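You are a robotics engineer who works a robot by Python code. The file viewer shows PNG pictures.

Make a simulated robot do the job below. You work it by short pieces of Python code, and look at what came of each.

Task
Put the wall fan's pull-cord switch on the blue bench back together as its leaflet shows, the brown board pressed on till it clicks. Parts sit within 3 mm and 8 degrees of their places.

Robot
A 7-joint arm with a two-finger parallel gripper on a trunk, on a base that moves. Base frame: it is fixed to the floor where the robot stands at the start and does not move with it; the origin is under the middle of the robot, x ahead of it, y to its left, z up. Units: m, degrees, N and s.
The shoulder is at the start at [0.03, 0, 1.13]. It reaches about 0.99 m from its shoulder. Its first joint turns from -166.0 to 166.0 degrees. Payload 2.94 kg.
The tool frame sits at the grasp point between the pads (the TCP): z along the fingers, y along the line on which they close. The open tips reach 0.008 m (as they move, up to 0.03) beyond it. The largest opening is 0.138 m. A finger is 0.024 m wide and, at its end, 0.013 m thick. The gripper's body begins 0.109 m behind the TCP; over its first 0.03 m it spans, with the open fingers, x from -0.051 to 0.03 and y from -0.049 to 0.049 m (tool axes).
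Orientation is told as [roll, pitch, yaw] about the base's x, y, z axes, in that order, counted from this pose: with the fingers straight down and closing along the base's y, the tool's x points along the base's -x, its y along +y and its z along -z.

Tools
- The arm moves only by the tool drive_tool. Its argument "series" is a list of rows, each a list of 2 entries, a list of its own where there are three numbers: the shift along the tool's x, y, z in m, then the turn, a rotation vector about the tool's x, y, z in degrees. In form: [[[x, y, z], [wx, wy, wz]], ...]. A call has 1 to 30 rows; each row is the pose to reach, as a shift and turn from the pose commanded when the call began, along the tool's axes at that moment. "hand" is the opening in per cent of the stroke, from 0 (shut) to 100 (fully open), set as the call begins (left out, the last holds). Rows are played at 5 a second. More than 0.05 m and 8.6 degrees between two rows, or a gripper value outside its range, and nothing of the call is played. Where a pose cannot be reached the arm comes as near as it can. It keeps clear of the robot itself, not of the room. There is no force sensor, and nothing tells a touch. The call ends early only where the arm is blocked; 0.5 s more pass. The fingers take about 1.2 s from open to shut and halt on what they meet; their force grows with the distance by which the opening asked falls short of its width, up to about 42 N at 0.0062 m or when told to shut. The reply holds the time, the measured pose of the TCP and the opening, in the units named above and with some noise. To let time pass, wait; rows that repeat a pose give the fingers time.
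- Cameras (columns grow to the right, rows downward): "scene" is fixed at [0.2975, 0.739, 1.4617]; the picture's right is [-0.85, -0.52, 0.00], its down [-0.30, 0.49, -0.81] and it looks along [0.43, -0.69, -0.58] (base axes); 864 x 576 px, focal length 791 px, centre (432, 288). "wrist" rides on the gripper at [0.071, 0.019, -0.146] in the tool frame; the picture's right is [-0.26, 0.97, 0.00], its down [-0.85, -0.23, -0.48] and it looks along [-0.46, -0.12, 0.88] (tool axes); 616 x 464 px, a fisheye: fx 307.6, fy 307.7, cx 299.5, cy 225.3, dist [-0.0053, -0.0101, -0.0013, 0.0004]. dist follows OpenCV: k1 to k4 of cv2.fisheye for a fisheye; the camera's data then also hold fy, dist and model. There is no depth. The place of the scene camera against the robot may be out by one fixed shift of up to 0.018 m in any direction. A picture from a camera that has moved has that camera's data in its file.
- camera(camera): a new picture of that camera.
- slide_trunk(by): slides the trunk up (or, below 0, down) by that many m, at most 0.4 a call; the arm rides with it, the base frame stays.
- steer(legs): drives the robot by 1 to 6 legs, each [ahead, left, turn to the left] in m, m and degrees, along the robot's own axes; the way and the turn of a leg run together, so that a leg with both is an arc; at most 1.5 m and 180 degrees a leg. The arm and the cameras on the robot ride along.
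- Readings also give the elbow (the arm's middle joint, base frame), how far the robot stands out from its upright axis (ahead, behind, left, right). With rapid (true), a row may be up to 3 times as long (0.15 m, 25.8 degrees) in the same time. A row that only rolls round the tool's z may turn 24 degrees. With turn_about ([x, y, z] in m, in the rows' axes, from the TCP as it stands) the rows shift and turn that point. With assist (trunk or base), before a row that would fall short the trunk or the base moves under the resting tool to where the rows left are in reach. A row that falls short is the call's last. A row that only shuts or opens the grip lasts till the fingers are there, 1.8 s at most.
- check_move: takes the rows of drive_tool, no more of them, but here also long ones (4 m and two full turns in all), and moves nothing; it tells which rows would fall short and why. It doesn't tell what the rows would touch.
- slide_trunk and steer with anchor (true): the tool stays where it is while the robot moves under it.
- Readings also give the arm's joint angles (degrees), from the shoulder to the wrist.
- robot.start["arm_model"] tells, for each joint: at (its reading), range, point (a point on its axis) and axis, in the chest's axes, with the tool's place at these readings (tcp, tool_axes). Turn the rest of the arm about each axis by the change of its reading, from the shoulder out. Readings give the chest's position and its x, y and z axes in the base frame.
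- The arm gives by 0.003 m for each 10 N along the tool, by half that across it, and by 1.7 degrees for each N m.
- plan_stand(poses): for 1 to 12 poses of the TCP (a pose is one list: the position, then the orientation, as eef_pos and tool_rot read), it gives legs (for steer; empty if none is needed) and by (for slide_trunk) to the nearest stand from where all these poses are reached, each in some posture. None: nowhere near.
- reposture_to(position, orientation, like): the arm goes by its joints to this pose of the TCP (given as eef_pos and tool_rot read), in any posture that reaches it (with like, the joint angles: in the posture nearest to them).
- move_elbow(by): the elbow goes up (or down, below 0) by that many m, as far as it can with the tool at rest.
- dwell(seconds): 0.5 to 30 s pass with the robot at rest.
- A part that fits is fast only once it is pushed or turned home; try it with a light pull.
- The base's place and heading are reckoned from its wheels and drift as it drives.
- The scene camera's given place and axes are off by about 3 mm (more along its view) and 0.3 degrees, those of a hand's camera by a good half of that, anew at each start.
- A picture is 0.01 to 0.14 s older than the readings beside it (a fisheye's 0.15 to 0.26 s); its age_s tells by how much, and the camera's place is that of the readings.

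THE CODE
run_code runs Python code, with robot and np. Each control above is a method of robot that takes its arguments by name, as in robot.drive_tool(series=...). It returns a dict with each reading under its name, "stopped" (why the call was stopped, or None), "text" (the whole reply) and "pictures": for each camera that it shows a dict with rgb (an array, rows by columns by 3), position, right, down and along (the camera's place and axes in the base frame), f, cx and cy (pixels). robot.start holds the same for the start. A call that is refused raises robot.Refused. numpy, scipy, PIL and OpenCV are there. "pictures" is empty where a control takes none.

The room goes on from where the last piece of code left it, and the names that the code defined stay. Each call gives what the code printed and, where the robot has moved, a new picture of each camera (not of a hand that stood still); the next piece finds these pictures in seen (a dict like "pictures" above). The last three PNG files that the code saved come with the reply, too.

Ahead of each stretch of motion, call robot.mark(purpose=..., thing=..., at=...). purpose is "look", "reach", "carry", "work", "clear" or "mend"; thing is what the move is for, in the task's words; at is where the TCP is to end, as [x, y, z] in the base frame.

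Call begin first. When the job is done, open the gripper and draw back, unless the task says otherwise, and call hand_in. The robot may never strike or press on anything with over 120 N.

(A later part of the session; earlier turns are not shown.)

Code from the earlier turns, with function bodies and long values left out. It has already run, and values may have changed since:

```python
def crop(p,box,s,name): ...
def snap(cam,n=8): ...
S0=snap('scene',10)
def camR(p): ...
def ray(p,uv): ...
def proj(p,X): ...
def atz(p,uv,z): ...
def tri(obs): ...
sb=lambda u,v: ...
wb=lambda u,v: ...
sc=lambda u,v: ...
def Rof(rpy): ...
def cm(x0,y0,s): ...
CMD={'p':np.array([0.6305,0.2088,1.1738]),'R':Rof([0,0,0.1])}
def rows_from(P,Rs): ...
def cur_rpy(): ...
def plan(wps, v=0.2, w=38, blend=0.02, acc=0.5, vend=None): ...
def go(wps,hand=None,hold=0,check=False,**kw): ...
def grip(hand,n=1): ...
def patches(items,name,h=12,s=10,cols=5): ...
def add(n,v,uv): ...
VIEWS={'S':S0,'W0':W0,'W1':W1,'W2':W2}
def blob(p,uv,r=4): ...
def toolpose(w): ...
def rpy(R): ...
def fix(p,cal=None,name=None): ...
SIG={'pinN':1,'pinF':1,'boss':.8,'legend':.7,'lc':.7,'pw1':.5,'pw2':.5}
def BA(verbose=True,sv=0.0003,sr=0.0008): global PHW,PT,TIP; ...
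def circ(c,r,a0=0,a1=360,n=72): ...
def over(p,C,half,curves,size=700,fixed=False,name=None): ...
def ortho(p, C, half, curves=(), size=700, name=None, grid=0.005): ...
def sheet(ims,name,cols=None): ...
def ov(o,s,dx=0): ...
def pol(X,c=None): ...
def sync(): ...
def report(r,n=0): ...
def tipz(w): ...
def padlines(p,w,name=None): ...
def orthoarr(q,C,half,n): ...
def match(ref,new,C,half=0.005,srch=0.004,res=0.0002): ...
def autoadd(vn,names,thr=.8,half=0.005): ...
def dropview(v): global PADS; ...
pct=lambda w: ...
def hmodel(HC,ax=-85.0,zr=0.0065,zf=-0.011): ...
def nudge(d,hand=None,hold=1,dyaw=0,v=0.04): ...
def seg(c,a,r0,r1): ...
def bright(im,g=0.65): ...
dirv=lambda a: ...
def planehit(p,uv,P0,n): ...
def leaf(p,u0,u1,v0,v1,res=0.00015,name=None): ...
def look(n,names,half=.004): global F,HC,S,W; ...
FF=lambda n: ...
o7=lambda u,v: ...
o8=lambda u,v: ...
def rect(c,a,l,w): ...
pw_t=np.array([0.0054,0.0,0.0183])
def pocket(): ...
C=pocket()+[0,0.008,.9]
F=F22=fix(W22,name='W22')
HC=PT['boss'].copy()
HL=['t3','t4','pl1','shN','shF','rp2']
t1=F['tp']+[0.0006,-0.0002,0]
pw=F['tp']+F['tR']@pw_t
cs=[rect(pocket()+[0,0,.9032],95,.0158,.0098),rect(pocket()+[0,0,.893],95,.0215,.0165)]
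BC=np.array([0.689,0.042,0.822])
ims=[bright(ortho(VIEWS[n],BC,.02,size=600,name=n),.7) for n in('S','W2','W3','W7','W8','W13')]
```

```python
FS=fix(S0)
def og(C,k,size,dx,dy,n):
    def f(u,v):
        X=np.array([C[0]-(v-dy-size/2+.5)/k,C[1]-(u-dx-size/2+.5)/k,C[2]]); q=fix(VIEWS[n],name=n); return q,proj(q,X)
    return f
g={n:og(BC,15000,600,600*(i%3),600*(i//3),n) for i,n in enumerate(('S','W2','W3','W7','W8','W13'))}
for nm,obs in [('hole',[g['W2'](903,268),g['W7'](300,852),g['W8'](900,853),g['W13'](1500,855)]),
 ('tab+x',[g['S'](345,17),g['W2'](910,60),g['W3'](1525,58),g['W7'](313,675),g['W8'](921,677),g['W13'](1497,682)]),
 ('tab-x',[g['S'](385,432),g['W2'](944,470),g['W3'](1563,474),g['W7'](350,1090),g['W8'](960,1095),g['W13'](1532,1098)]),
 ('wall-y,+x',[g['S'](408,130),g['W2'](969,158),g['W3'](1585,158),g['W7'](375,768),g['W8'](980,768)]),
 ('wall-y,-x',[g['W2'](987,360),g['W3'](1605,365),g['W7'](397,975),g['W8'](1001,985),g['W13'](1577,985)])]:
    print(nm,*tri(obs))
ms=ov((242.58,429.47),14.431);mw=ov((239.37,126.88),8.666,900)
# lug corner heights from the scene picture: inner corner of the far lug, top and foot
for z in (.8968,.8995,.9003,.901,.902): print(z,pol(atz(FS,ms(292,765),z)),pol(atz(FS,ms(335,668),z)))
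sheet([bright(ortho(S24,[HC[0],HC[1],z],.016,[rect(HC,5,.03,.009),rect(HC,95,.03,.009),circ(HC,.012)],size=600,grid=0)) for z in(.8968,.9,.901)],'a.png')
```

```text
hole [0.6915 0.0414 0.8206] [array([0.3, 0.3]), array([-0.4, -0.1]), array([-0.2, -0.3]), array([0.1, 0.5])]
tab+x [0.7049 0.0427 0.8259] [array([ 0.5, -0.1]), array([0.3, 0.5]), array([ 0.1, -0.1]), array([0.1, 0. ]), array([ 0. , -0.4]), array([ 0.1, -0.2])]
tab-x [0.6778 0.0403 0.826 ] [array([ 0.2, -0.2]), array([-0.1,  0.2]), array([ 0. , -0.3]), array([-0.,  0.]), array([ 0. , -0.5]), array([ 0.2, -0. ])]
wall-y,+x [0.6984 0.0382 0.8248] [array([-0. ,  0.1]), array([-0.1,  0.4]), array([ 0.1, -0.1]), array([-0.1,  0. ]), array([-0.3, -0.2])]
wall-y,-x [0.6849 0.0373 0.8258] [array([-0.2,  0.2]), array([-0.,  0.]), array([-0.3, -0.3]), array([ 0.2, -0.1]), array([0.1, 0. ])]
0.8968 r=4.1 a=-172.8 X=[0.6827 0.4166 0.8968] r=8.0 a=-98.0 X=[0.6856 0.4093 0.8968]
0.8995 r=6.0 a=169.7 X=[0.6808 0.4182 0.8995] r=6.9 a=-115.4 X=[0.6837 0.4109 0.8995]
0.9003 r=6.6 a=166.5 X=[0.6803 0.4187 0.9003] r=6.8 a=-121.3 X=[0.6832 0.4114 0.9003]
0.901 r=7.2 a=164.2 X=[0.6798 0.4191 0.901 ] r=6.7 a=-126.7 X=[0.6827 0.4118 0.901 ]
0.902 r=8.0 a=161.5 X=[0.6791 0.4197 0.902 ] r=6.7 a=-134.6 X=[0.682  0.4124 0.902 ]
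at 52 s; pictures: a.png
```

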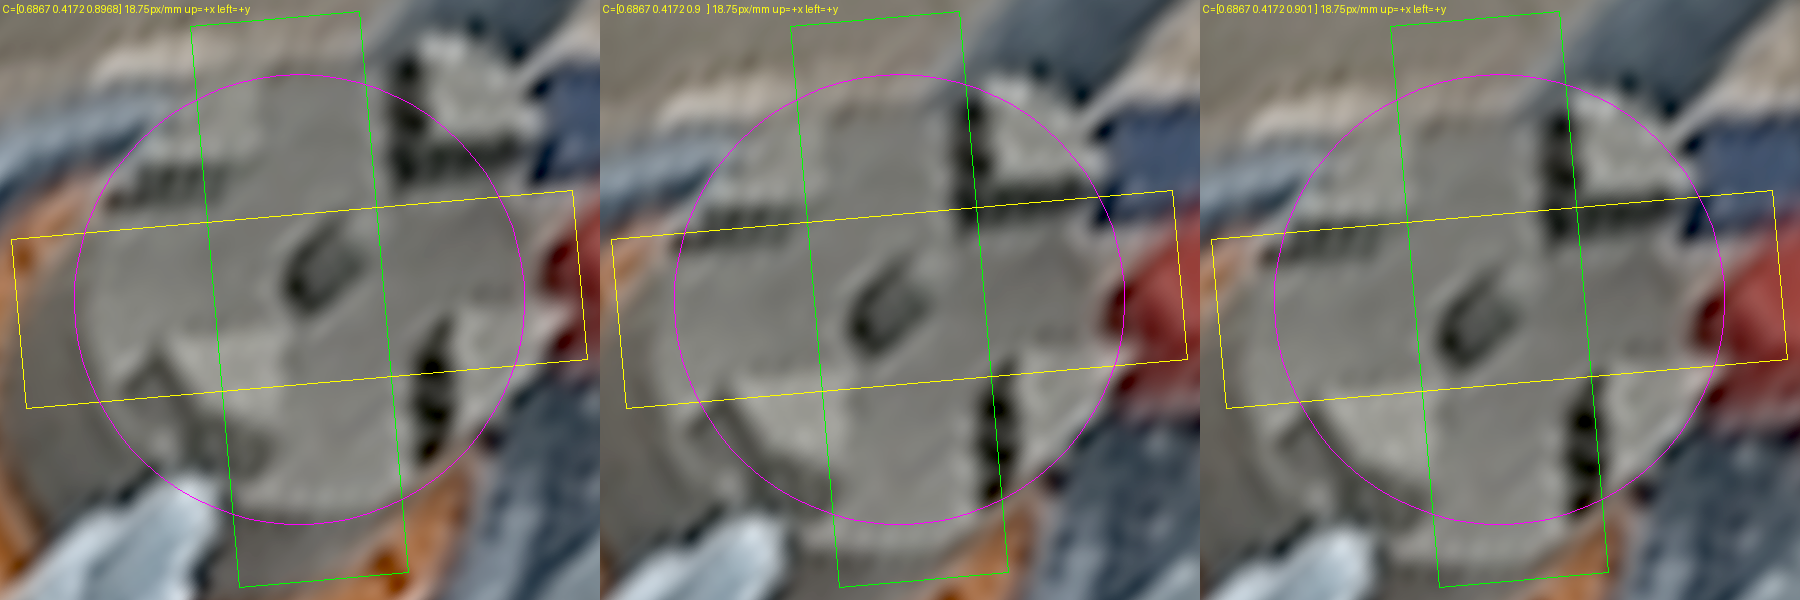

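```python
def knuck(n,w):
    q=FF(n);out=[]
    for sy in(1,-1):
        X=q['tp']+q['tR']@np.array([0.0132,sy*(w/2+.0137),tipz(w)-0.0373]); out.append((VIEWS[n],proj(q,X),f"{n} {w}"))
    return out
it=knuck('W2',.036)+knuck('W3',.0221)+knuck('W25',.0182)+knuck('W21',.010)+knuck('W9',.0491)+knuck('W7',.0613)
patches(it,'a.png',h=16,s=9,cols=6)
```

```text
at 52 s; pictures: a.png
```

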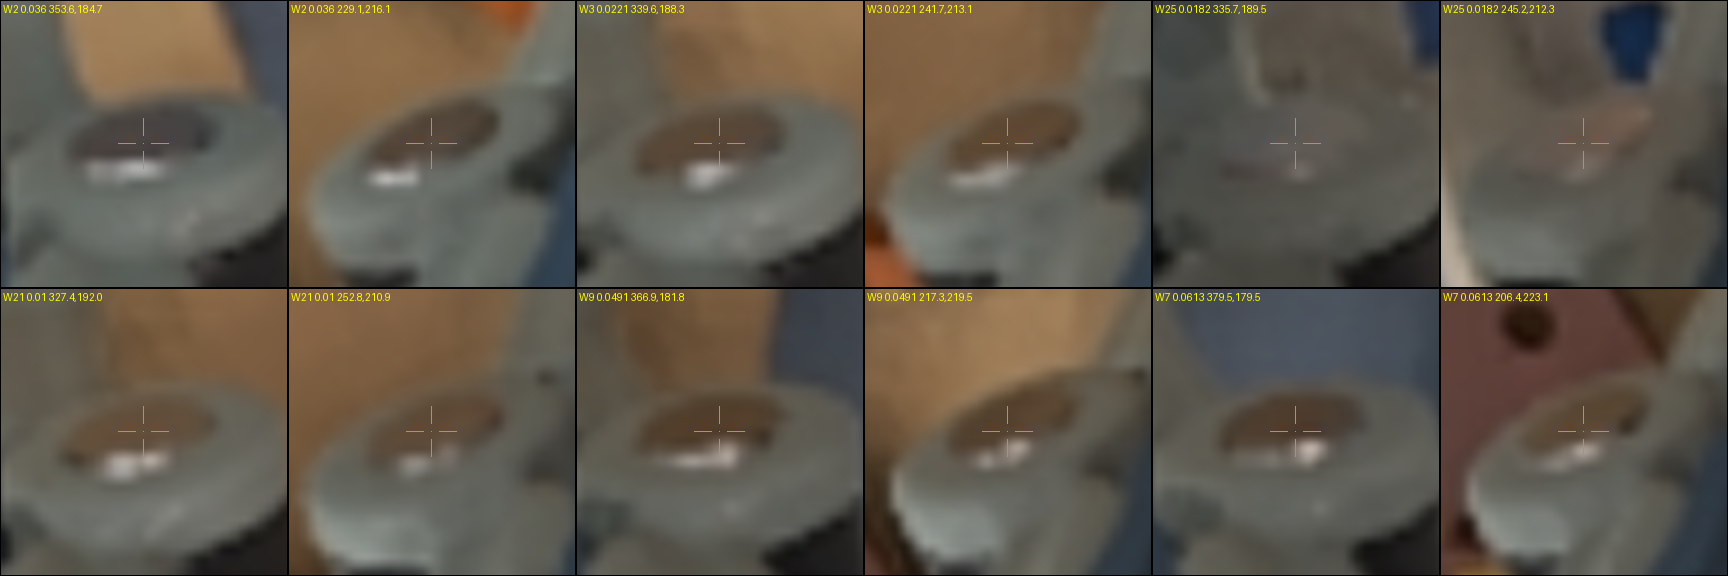

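```python
CMD['p']=F['tp'].copy();CMD['R']=Rof([0.0,-0.12,-85.2])
BR=np.array([0.6914,0.0415,0.8253])
robot.mark(purpose="reach",thing="brass contact",at=[0.6914,0.0415,0.8483])
r=go([([CMD['p'][0],CMD['p'][1],0.972],-85.2,0.15),([0.691,0.12,0.955],-12),([BR[0],BR[1],0.905],5),([BR[0],BR[1],0.857],5,0.08)],blend=0.022,hand=pct(0.0145),hold=2,w=41,v=0.22)
add('tabA','W8',g['W8'](921,677)[1]);add('tabA','W13',g['W13'](1497,682)[1]);add('tabA','W3',g['W3'](1525,58)[1]);add('tabA','W2',g['W2'](910,60)[1])
add('tabB','W8',g['W8'](960,1095)[1]);add('tabB','W13',g['W13'](1532,1098)[1]);add('tabB','W3',g['W3'](1563,474)[1]);add('tabB','W2',g['W2'](944,470)[1]);SIG['tabA']=SIG['tabB']=.5
BA(False,sv=0.001,sr=0.0015)
PL=['s1','s2','s3','s4','bh2','lc','t1','t2']
look('W26',PL)
BR=(PT['tabA']+PT['tabB'])/2-[0,0,.0007];print(BR,pol(PT['tabA'],PT['tabB']),F['tR'].T@(BR-F['tp']))
cs=padlines(W,r['gripper_width'],'W26')+[rect(BR,5,.014,.008),rect(BR+[0,0,.0007],5,.03,.005)]
sheet([over(S,BR,.04,cs,size=800),bright(over(W,BR,.03,cs,size=800,name='W26'))],'a.png')
```

```text
rows 19 t 55.8 stopped None cmd [0.6914 0.0415 0.857 ] [0. 0. 5.] 
  cam-tool [0.6903 0.0422 0.8583] [-0.27 -0.06  4.88] eef [0.6904, 0.043, 0.8578] [-0.1, 0.0, 4.8] w 0.014 
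  j [22.0, 37.8, 5.8, 106.6, -6.4, 35.8, -17.1] chest [0.2019, 0.1872, 1.129]
cost 57.234852519059814 342 scene [ 0.0044  0.005  -0.0077  0.0027  0.0004 -0.0008] wrist [-0.0015  0.0013 -0.0001 -0.003  -0.0021 -0.001 ] sd [0.0003 0.0003 0.0017 0.0016 0.0014 0.0011] pad [0.0116 0.0001] {'22': np.float64(0.027352460733912395), '36': np.float64(0.027442737339973516), 'o': np.float64(0.005316915019238635)} [0.0018 0.0018 0.0017]
s1 W3 0.76 [-0.2  0.6]; s2 W3 0.85 [0.1 0.8]; s3 W1 0.66 [-2.2 -0.5]; s4 W3 0.34 [ 0.6 -0.2]; bh2 W3 0.77 [0.  0.2]; lc W9 0.9 [-1.7  0.7]; t1 W21 0.9 [0.  0.6]; t2 W3 0.77 [-0.2 -0.1]; 
cost 58.19104435686673 348 scene [ 0.0046  0.0049 -0.0079  0.0026  0.0006 -0.0009] wrist [-0.0014  0.0014 -0.0001 -0.0028 -0.0021 -0.001 ] sd [0.0003 0.0003 0.0017 0.0016 0.0014 0.0011] pad [0.0116 0.0001] {'22': np.float64(0.0273487459458585), '36': np.float64(0.027441977494944852), 'o': np.float64(0.005326005230271361)} [0.0018 0.0018 0.0017]
tool [0.6903 0.0415 0.8586] [-0.2751 -0.076   4.8963] HC [0.6867 0.4172 0.8792]
[0.6913 0.0415 0.8253] r=27.1 a=4.6 X=[0.7048 0.0426 0.8258] [-0.0009  0.0001  0.0333]
at 56 s; pictures: scene, wrist, a.png
```

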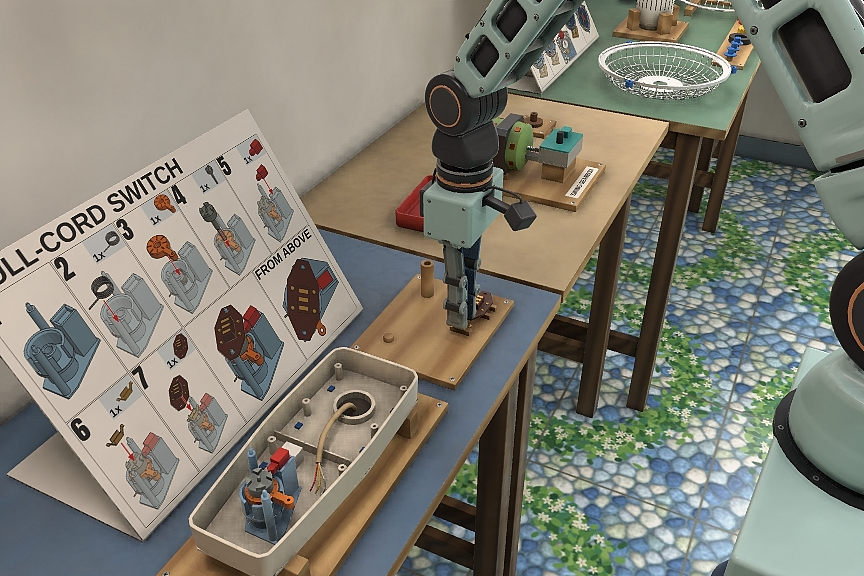

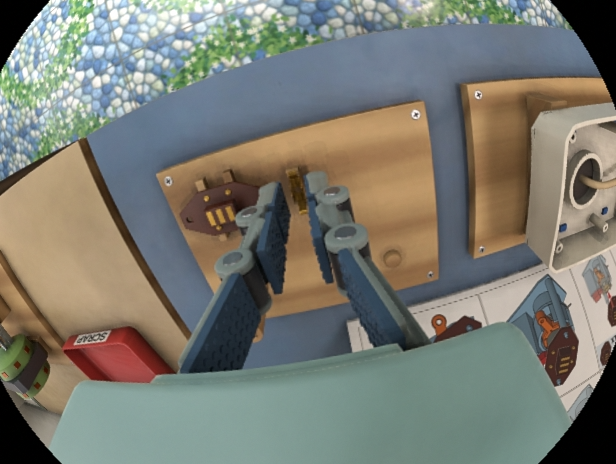

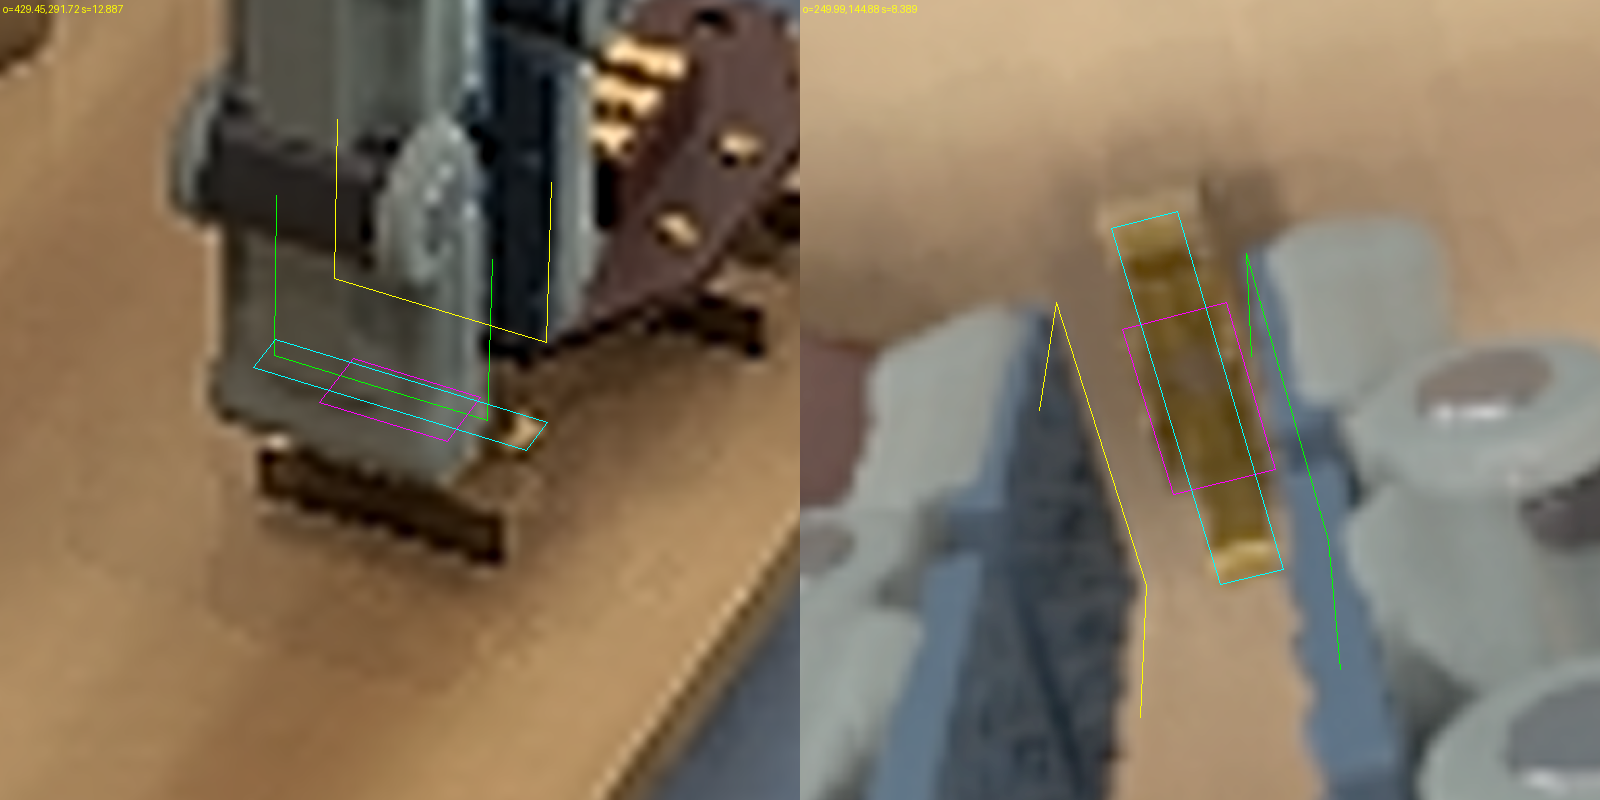

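```python
CMD['p']=F['tp'].copy();CMD['R']=Rof([-0.15,-0.05,4.86])
r=go([([BR[0],BR[1],0.8485],4.8,0.03)],hold=2)
look('W27',PL)
print(F['tR'].T@(BR-F['tp']))
cs=padlines(W,r['gripper_width'],'W27')+[rect(BR,5,.014,.008),rect(BR+[0,0,.0007],5,.03,.005)]
sheet([over(S,BR,.03,cs,size=800),bright(over(W,BR,.025,cs,size=800,name='W27'))],'a.png')
```

```text
rows 4 t 56.7 stopped None cmd [0.6913 0.0415 0.8485] [0.  0.  4.8] 
  cam-tool [0.6897 0.0415 0.8479] [-0.13 -0.07  4.89] eef [0.6916, 0.0414, 0.8465] [-0.1, 0.0, 4.8] w 0.014 
  j [21.9, 39.1, 5.6, 106.3, -6.5, 34.8, -17.1] chest [0.2019, 0.1871, 1.129]
s1 W3 0.76 [-2.1 -0.4]; s2 W26 0.94 [-1.8 -1.1]; s3 W1 0.0 None; s4 W3 0.0 None; bh2 W3 0.78 [-2.1 -0.7]; lc W9 0.92 [-3.8 -0.5]; t1 W21 0.87 [-1.7 -1. ]; t2 W3 0.71 [-2.3 -1.8]; 
cost 60.195746164000106 354 scene [ 0.0047  0.005  -0.0076  0.0029  0.0008 -0.0011] wrist [-0.0015  0.0014 -0.0001 -0.0027 -0.002  -0.0007] sd [0.0003 0.0003 0.0017 0.0016 0.0014 0.0011] pad [0.0116 0.0001] {'22': np.float64(0.02732804406394084), '36': np.float64(0.02742022807848199), 'o': np.float64(0.005288830081605437)} [0.0018 0.0018 0.0017]
tool [0.6911 0.042  0.8488] [-0.1361 -0.0917  4.8756] HC [0.6867 0.4172 0.8792]
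[-0.0001 -0.0004  0.0235]
at 57 s; pictures: scene, wrist, a.png
```

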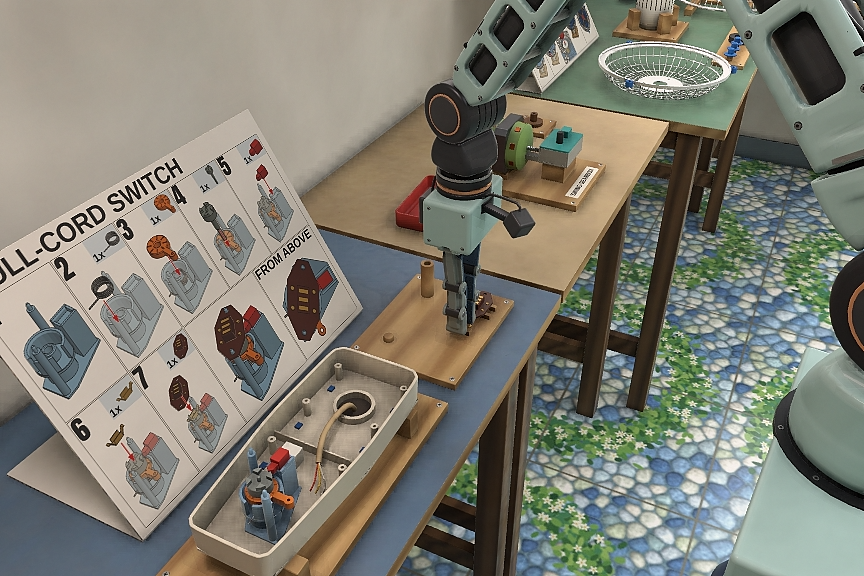

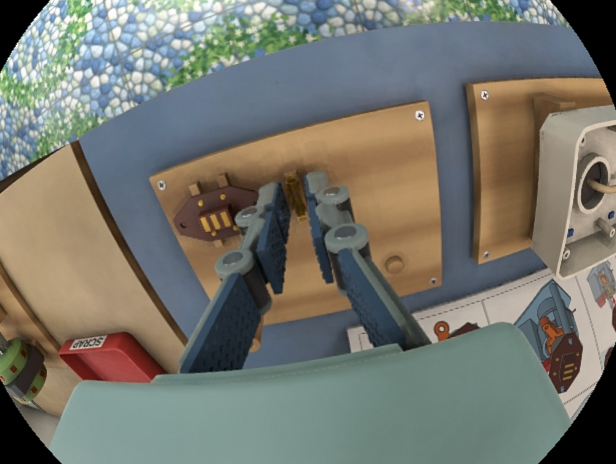

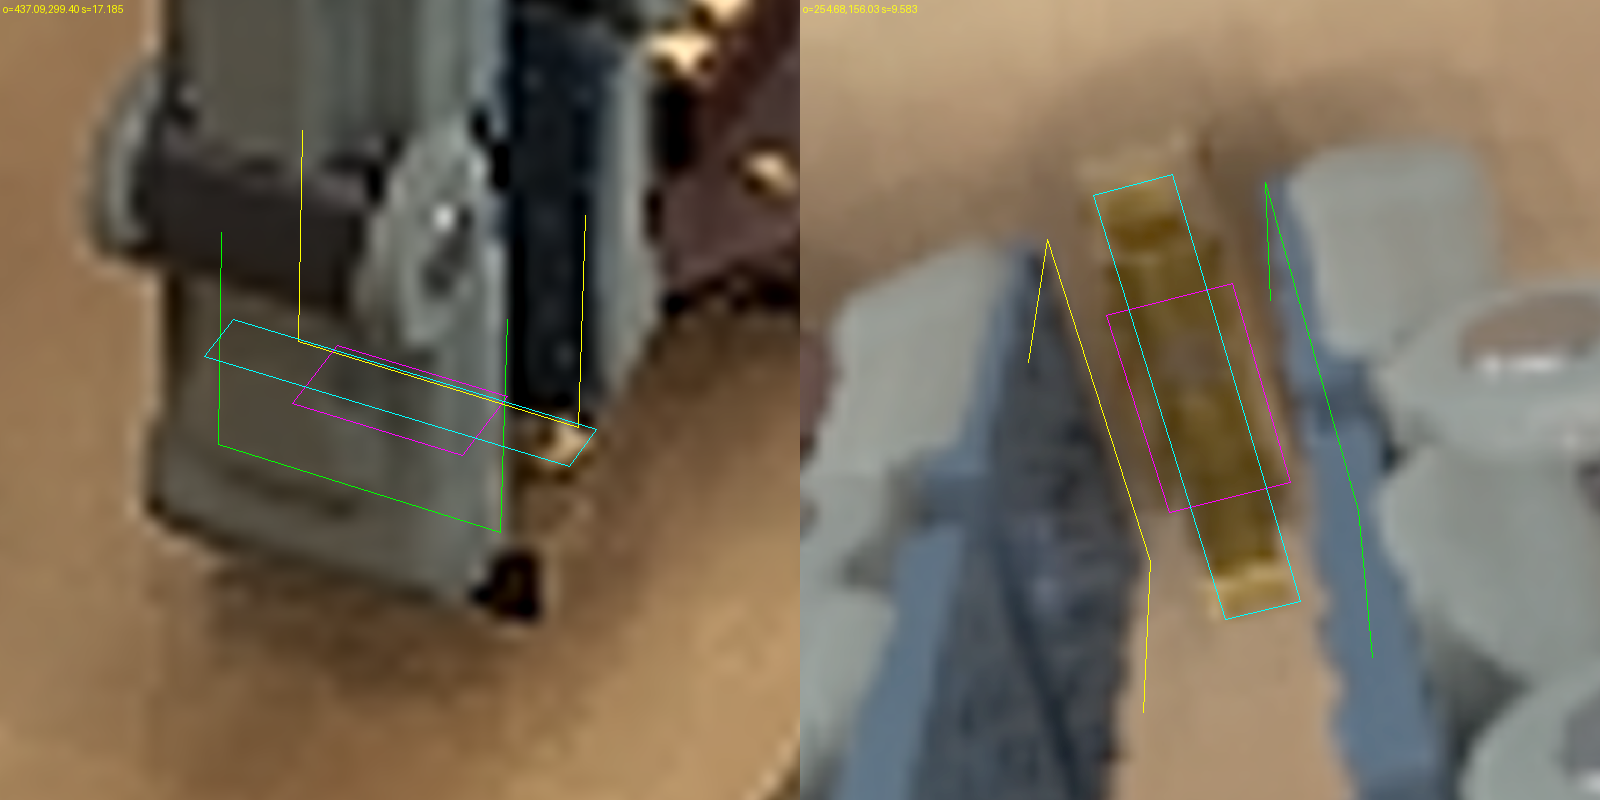

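```python
r=nudge([0,-0.0002,-0.0003],hand=pct(0.0055),hold=4)
look('W28',PL)
print(F['tR'].T@(BR-F['tp']))
cs=padlines(W,r['gripper_width'],'W28')+[rect(BR,5,.014,.008),rect(BR+[0,0,.0007],5,.03,.005)]
sheet([over(S,BR,.03,cs,size=800),bright(over(W,BR,.025,cs,size=800,name='W28'))],'a.png')
```

```text
rows 5 t 58.3 stopped None cmd [0.6913 0.0413 0.8482] [0.  0.  4.8] 
  cam-tool [0.6898 0.0415 0.848 ] [-0.14 -0.08  4.88] eef [0.6916, 0.0414, 0.8466] [-0.1, 0.0, 4.8] w 0.0082 
  j [21.9, 39.1, 5.6, 106.3, -6.5, 34.8, -17.1] chest [0.2019, 0.1872, 1.129]
s1 W3 0.77 [-1.5  0.3]; s2 W27 0.94 [-1.2  0.3]; s3 W1 0.72 [-3.3 -1.1]; s4 W3 0.34 [ 0.1 -2.8]; bh2 W3 0.76 [-1.5  0.2]; lc W9 0.9 [-2.8  0.7]; t1 W21 0.89 [-1.3  0.2]; t2 W3 0.7 [-1.6 -0.5]; 
cost 61.2952550203985 360 scene [ 0.0048  0.005  -0.0075  0.003   0.001  -0.0013] wrist [-0.0015  0.0014 -0.0001 -0.0026 -0.002  -0.0005] sd [0.0003 0.0003 0.0017 0.0015 0.0014 0.0011] pad [0.0116 0.0001] {'22': np.float64(0.027317469993791768), '36': np.float64(0.027408543166171157), 'o': np.float64(0.005277398282895001)} [0.0018 0.0018 0.0017]
tool [0.6908 0.0411 0.8485] [-0.1496 -0.1007  4.869 ] HC [0.6867 0.4172 0.8792]
[-0.0005  0.0005  0.0232]
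at 58 s; pictures: scene, wrist, a.png
```

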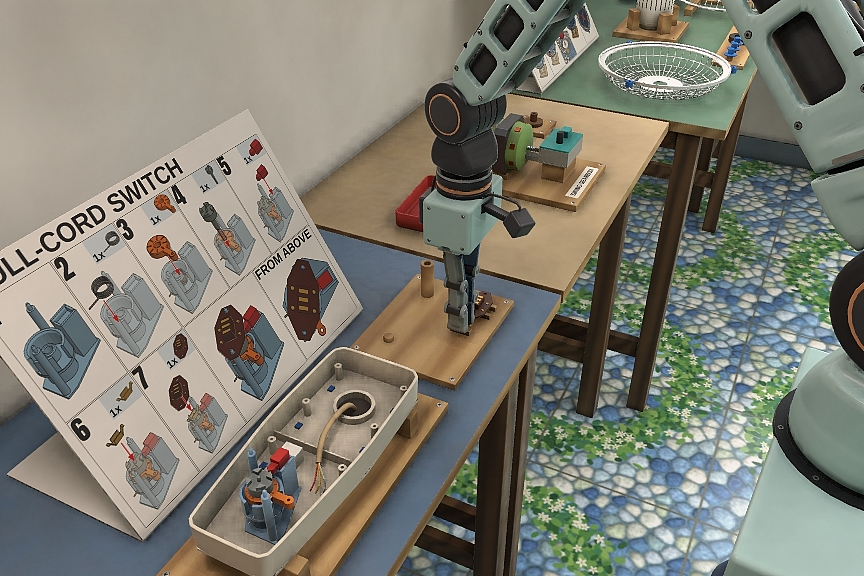

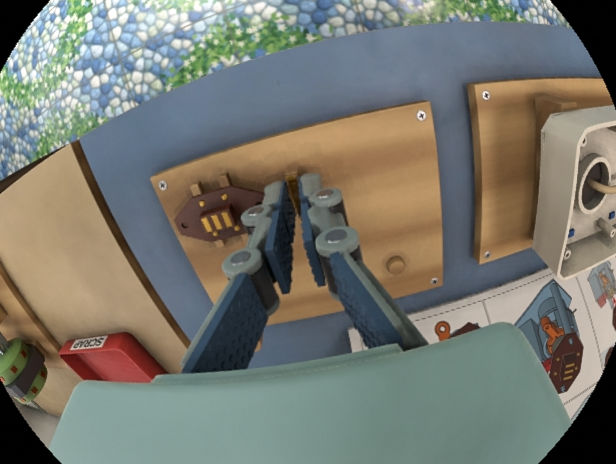

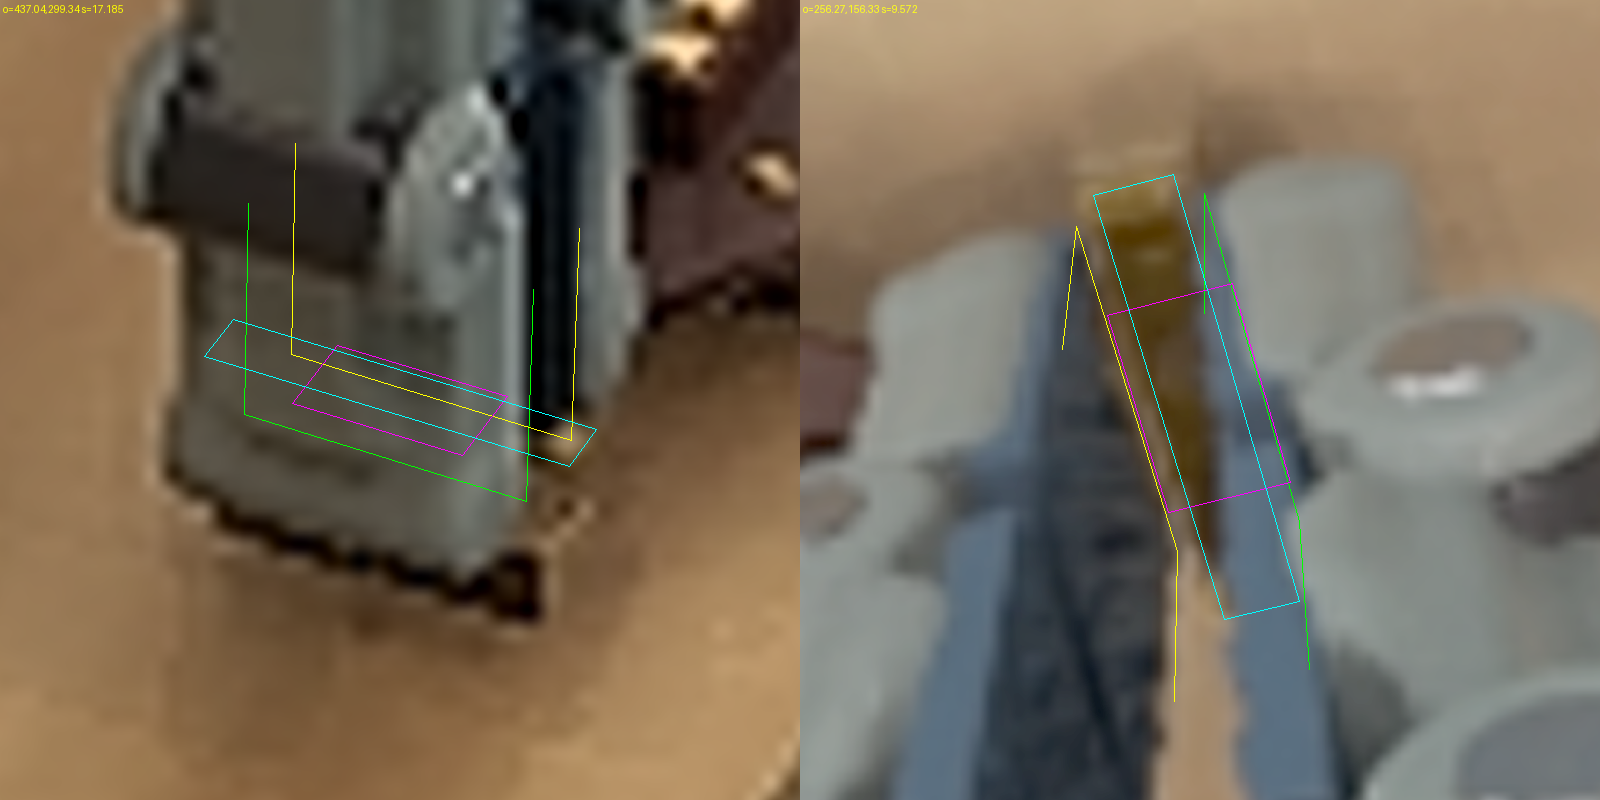

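```python
br_t=np.array([-0.0004,0.0001,0.0232])
CMD['p']=F['tp'].copy()
t1=HC-Rof([0,0,-85.3])@br_t
robot.mark(purpose="carry",thing="brass contact",at=[float(t1[0]),float(t1[1]),0.928])
r=go([([CMD['p'][0],CMD['p'][1],0.905],4.8,0.15),([0.69,0.13,0.96],-12),([t1[0],t1[1],0.968],-85.3),([t1[0],t1[1],0.939],-85.3,0.06)],blend=0.02,hold=2,w=41,v=0.22)
HL=['t3','t4','pl1','shN','shF','twBL']
look('W29',HL)
def brs():
    br=F['tp']+F['tR']@br_t;a=rpy(F['tR'])[2];print('brass',br,a,'err',(br-HC)[:2]*1e3)
    return [rect(br+[0,0,.0007],a,.03,.005),rect(br-[0,0,.0055],a,.016,.008),circ(br-[0,0,.0047],.0021),circ(HC*[1,1,0]+[0,0,.898],.012),circ(HC*[1,1,0]+[0,0,.9032],.0015)]
cs=brs();C=HC*[1,1,0]+[0,0,.905]
sheet([bright(over(S,C,.03,cs,size=900)),bright(over(W,C,.025,cs,size=900,name='W29'),.55)],'a.png')
```

```text
rows 19 t 62.3 stopped None cmd [0.6865 0.4176 0.939 ] [  0.    0.  -85.3] 
  cam-tool [0.687  0.4171 0.938 ] [  0.11   0.31 -85.13] eef [0.6865, 0.4189, 0.9366] [0.1, 0.1, -85.3] w 0.0082 
  j [-30.8, 32.9, -5.1, 98.5, 3.9, 48.5, 109.1] chest [0.2025, 0.1865, 1.1305]
t3 W5 0.91 [-0.9 -0. ]; t4 W11 0.94 [-0.5  0.1]; pl1 W5 0.97 [-0.7 -0. ]; shN W4 0.71 [-1.2 -0.2]; shF W25 0.0 None; twBL W11 0.0 None; 
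cost 61.60580542194293 366 scene [ 0.0048  0.0049 -0.0075  0.003   0.001  -0.0012] wrist [-0.0015  0.0014 -0.0001 -0.0026 -0.002  -0.0006] sd [0.0003 0.0003 0.0017 0.0015 0.0014 0.0011] pad [0.0116 0.0001] {'22': np.float64(0.027333239255246077), '36': np.float64(0.027428071005949968), 'o': np.float64(0.0052938539737352125)} [0.0018 0.0018 0.0017]
tool [0.6877 0.417  0.9377] [  0.1251   0.3033 -85.1391] HC [0.6866 0.4172 0.8792]
brass [0.6879 0.4168 0.9145] -85.13914884421688 err [ 1.2507 -0.4058]
at 62 s; pictures: scene, wrist, a.png
```

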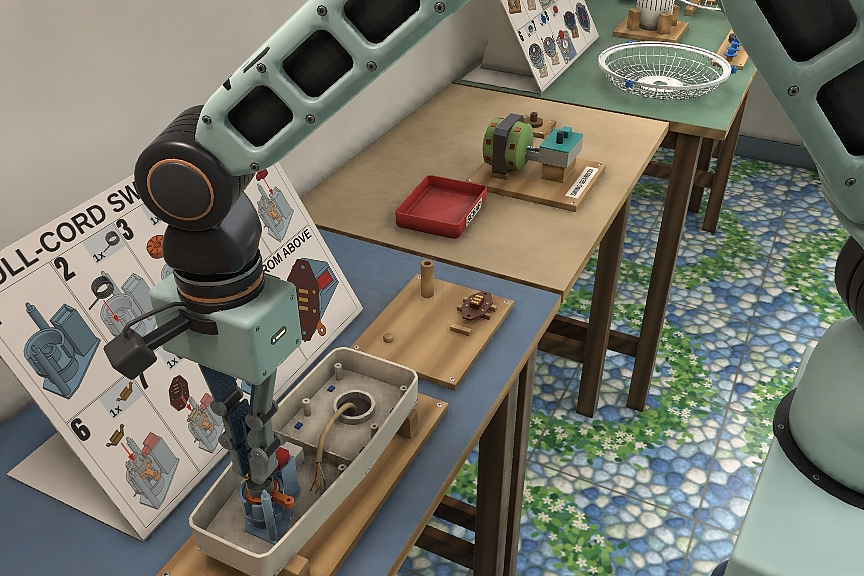

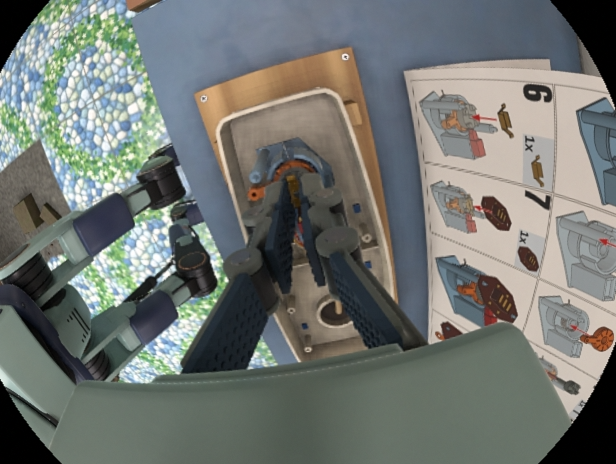

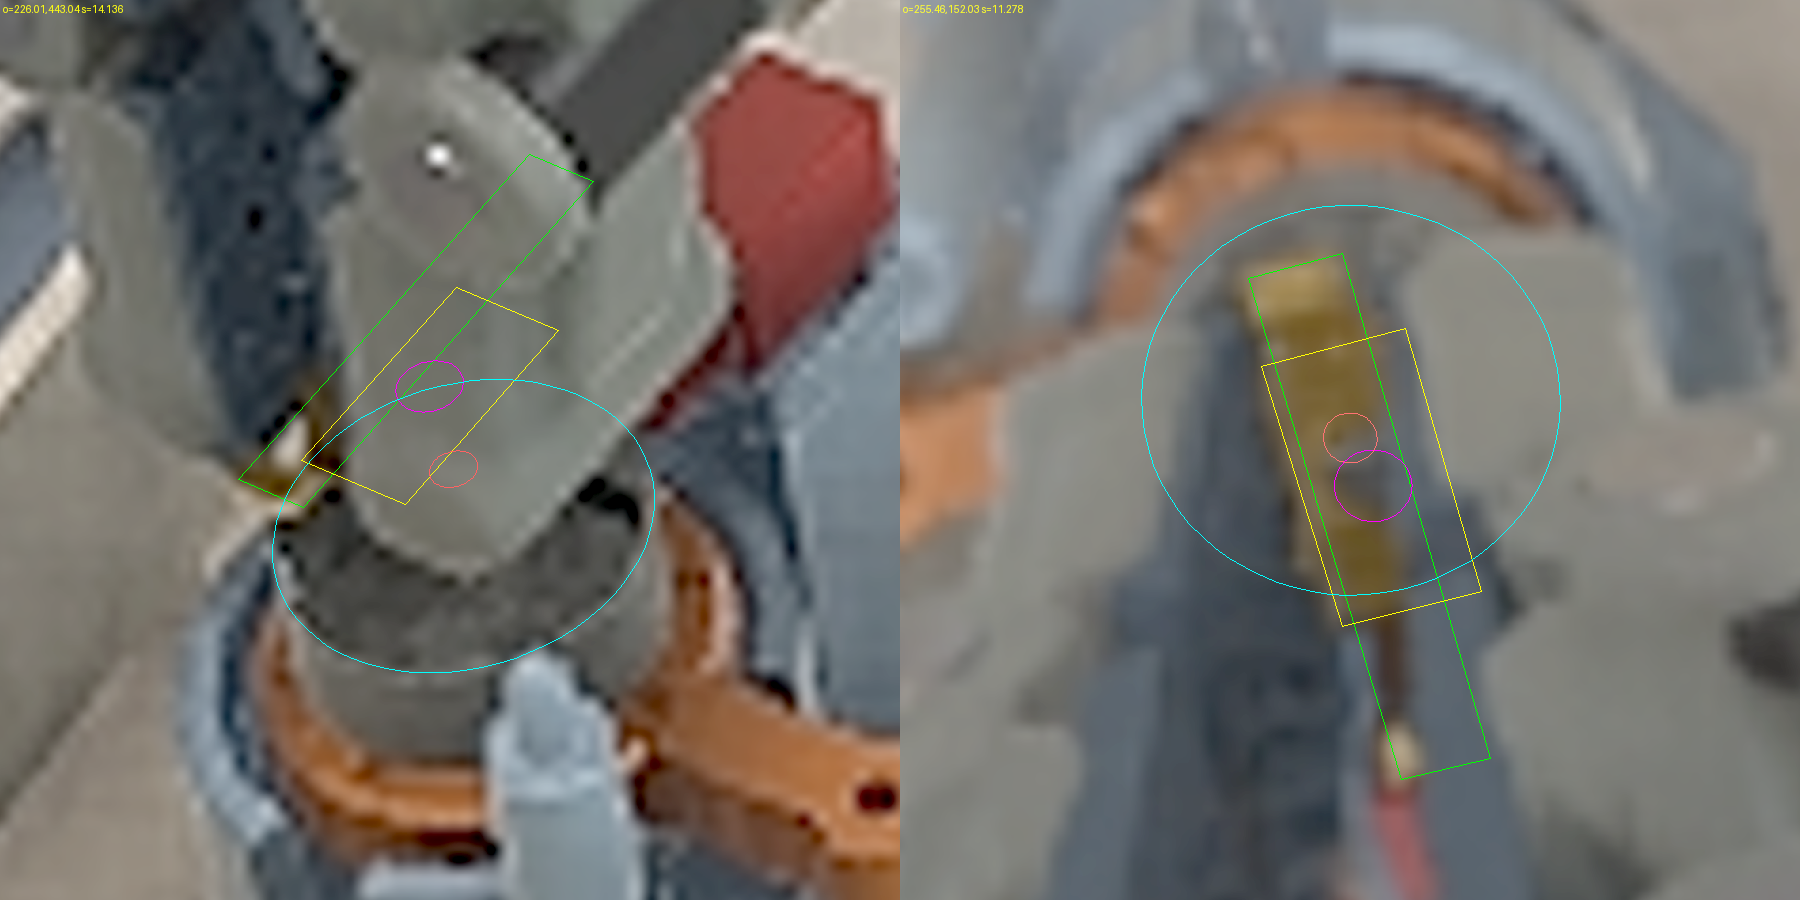

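```python
br_t=np.array([-0.0003,-0.0002,0.0232])
CMD['p']=F['tp'].copy()
br=F['tp']+F['tR']@br_t;t1=F['tp']+np.r_[(HC-br)[:2],0]
r=go([([t1[0],t1[1],0.9333],-85.4,0.02)],hold=2)
HL=['t3','t4','pl1','shN']
look('W30',HL)
cs=brs()
sheet([bright(over(S,C,.03,cs,size=900)),bright(over(W,C,.025,cs,size=900,name='W30'),.55)],'a.png')
```

```text
rows 4 t 63.2 stopped None cmd [0.6868 0.4174 0.9333] [  0.    0.  -85.4] 
  cam-tool [0.6864 0.4186 0.9336] [  0.15   0.13 -85.19] eef [0.6861, 0.4186, 0.9336] [0.1, 0.1, -85.2] w 0.0082 
  j [-30.9, 33.1, -5.1, 98.9, 3.9, 48.0, 109.2] chest [0.2024, 0.1865, 1.1305]
t3 W5 0.93 [0.4 0.3]; t4 W11 0.95 [0.3 0.2]; pl1 W5 0.96 [0.3 0.2]; shN W4 0.75 [-0.3  0.5]; 
cost 61.839543056199496 372 scene [ 0.0048  0.005  -0.0075  0.003   0.001  -0.0012] wrist [-0.0015  0.0014 -0.0001 -0.0026 -0.002  -0.0006] sd [0.0003 0.0003 0.0017 0.0015 0.0014 0.0011] pad [0.0116 0.0001] {'22': np.float64(0.027330454976205384), '36': np.float64(0.02742241445340725), 'o': np.float64(0.005286235282525396)} [0.0018 0.0018 0.0017]
tool [0.6861 0.4183 0.9337] [  0.1438   0.129  -85.1778] HC [0.6866 0.4172 0.8791]
brass [0.686  0.418  0.9105] -85.17784512762327 err [-0.6361  0.8228]
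at 63 s; pictures: scene, wrist, a.png
```

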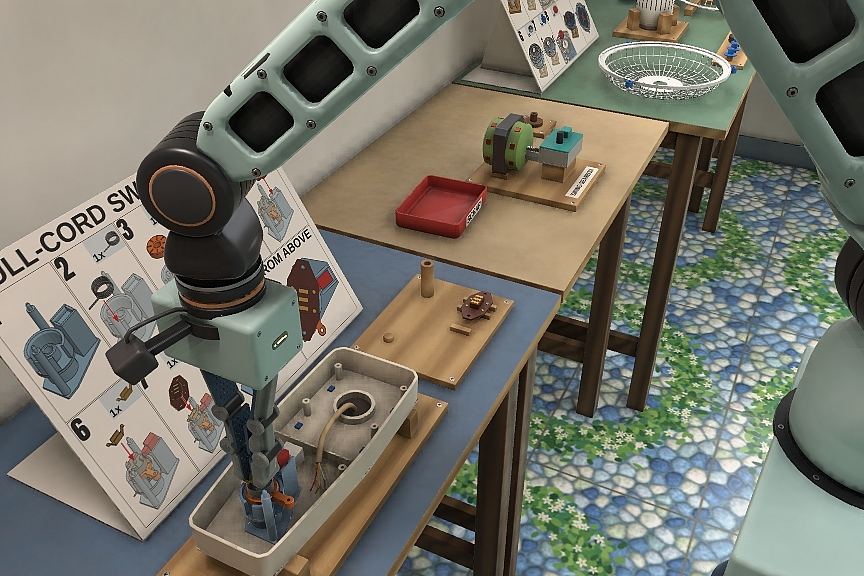

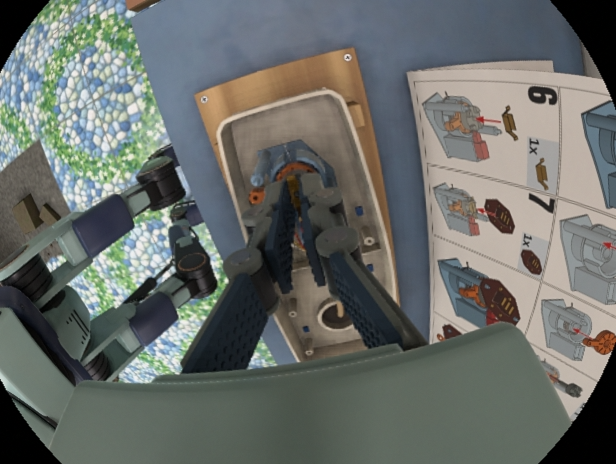

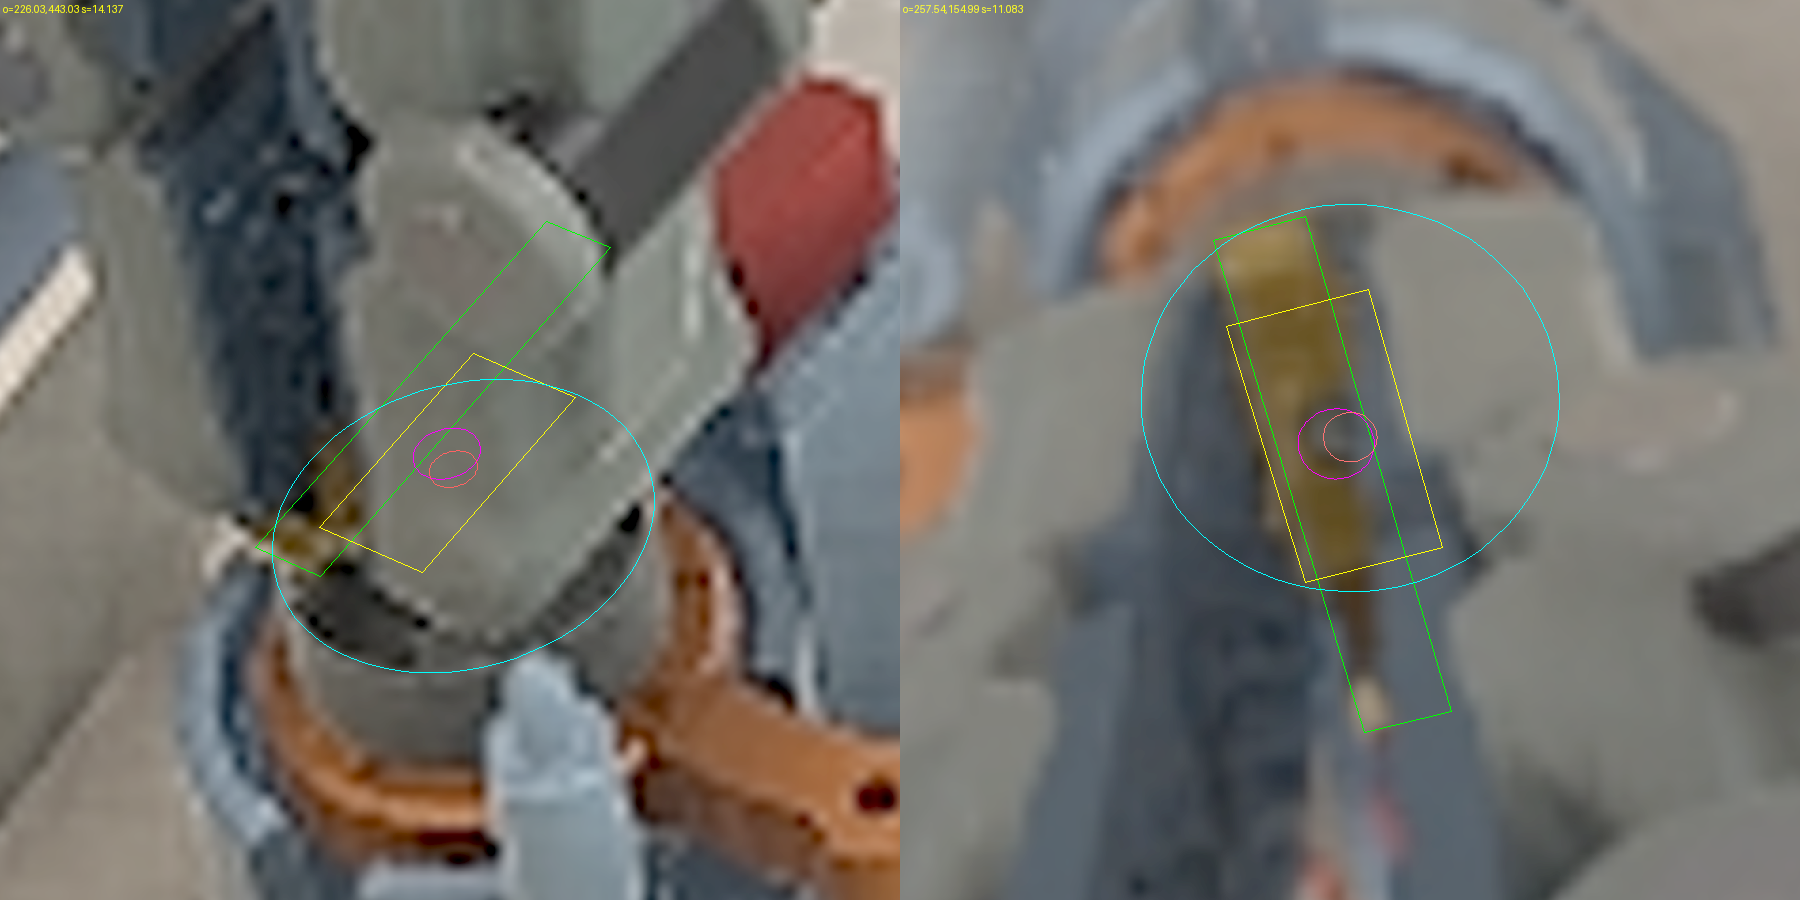

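```python
CMD['p']=F['tp'].copy()
t1=F['tp']+[0.00055,-0.0007,0]
r=go([([t1[0],t1[1],0.9330],-85.4,0.01),([t1[0],t1[1],0.9316],-85.4,0.01)],hold=2,blend=.0005)
look('W31',HL)
cs=brs()
sheet([bright(over(S,C,.03,cs[:3:2],size=900)),bright(over(W,C,.018,[cs[0],cs[3]],size=900,name='W31'),.5)],'a.png')
```

```text
rows 4 t 64.1 stopped None cmd [0.6867 0.4176 0.9316] [  0.    0.  -85.4] 
  cam-tool [0.686  0.417  0.9321] [  0.05   0.08 -85.22] eef [0.6868, 0.4183, 0.9321] [0.1, 0.1, -85.3] w 0.0082 
  j [-30.8, 33.3, -5.1, 98.9, 4.0, 47.7, 109.1] chest [0.2024, 0.1864, 1.1305]
t3 W5 0.91 [-0.9 -0.4]; t4 W11 0.95 [-0.5 -0.6]; pl1 W5 0.96 [-0.8 -0.4]; shN W4 0.69 [-1.2 -0.3]; 
cost 62.242861930994934 378 scene [ 0.0048  0.0049 -0.0075  0.003   0.001  -0.0012] wrist [-0.0015  0.0014 -0.0001 -0.0026 -0.002  -0.0007] sd [0.0003 0.0003 0.0017 0.0015 0.0014 0.0011] pad [0.0116 0.0001] {'22': np.float64(0.027337207344939093), '36': np.float64(0.027434334856489436), 'o': np.float64(0.005299101190445152)} [0.0018 0.0018 0.0017]
tool [0.6867 0.4173 0.9318] [  0.0616   0.0832 -85.2198] HC [0.6866 0.4172 0.8792]
brass [0.6866 0.417  0.9086] -85.21976466896412 err [-0.032  -0.1354]
at 64 s; pictures: scene, wrist, a.png
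```

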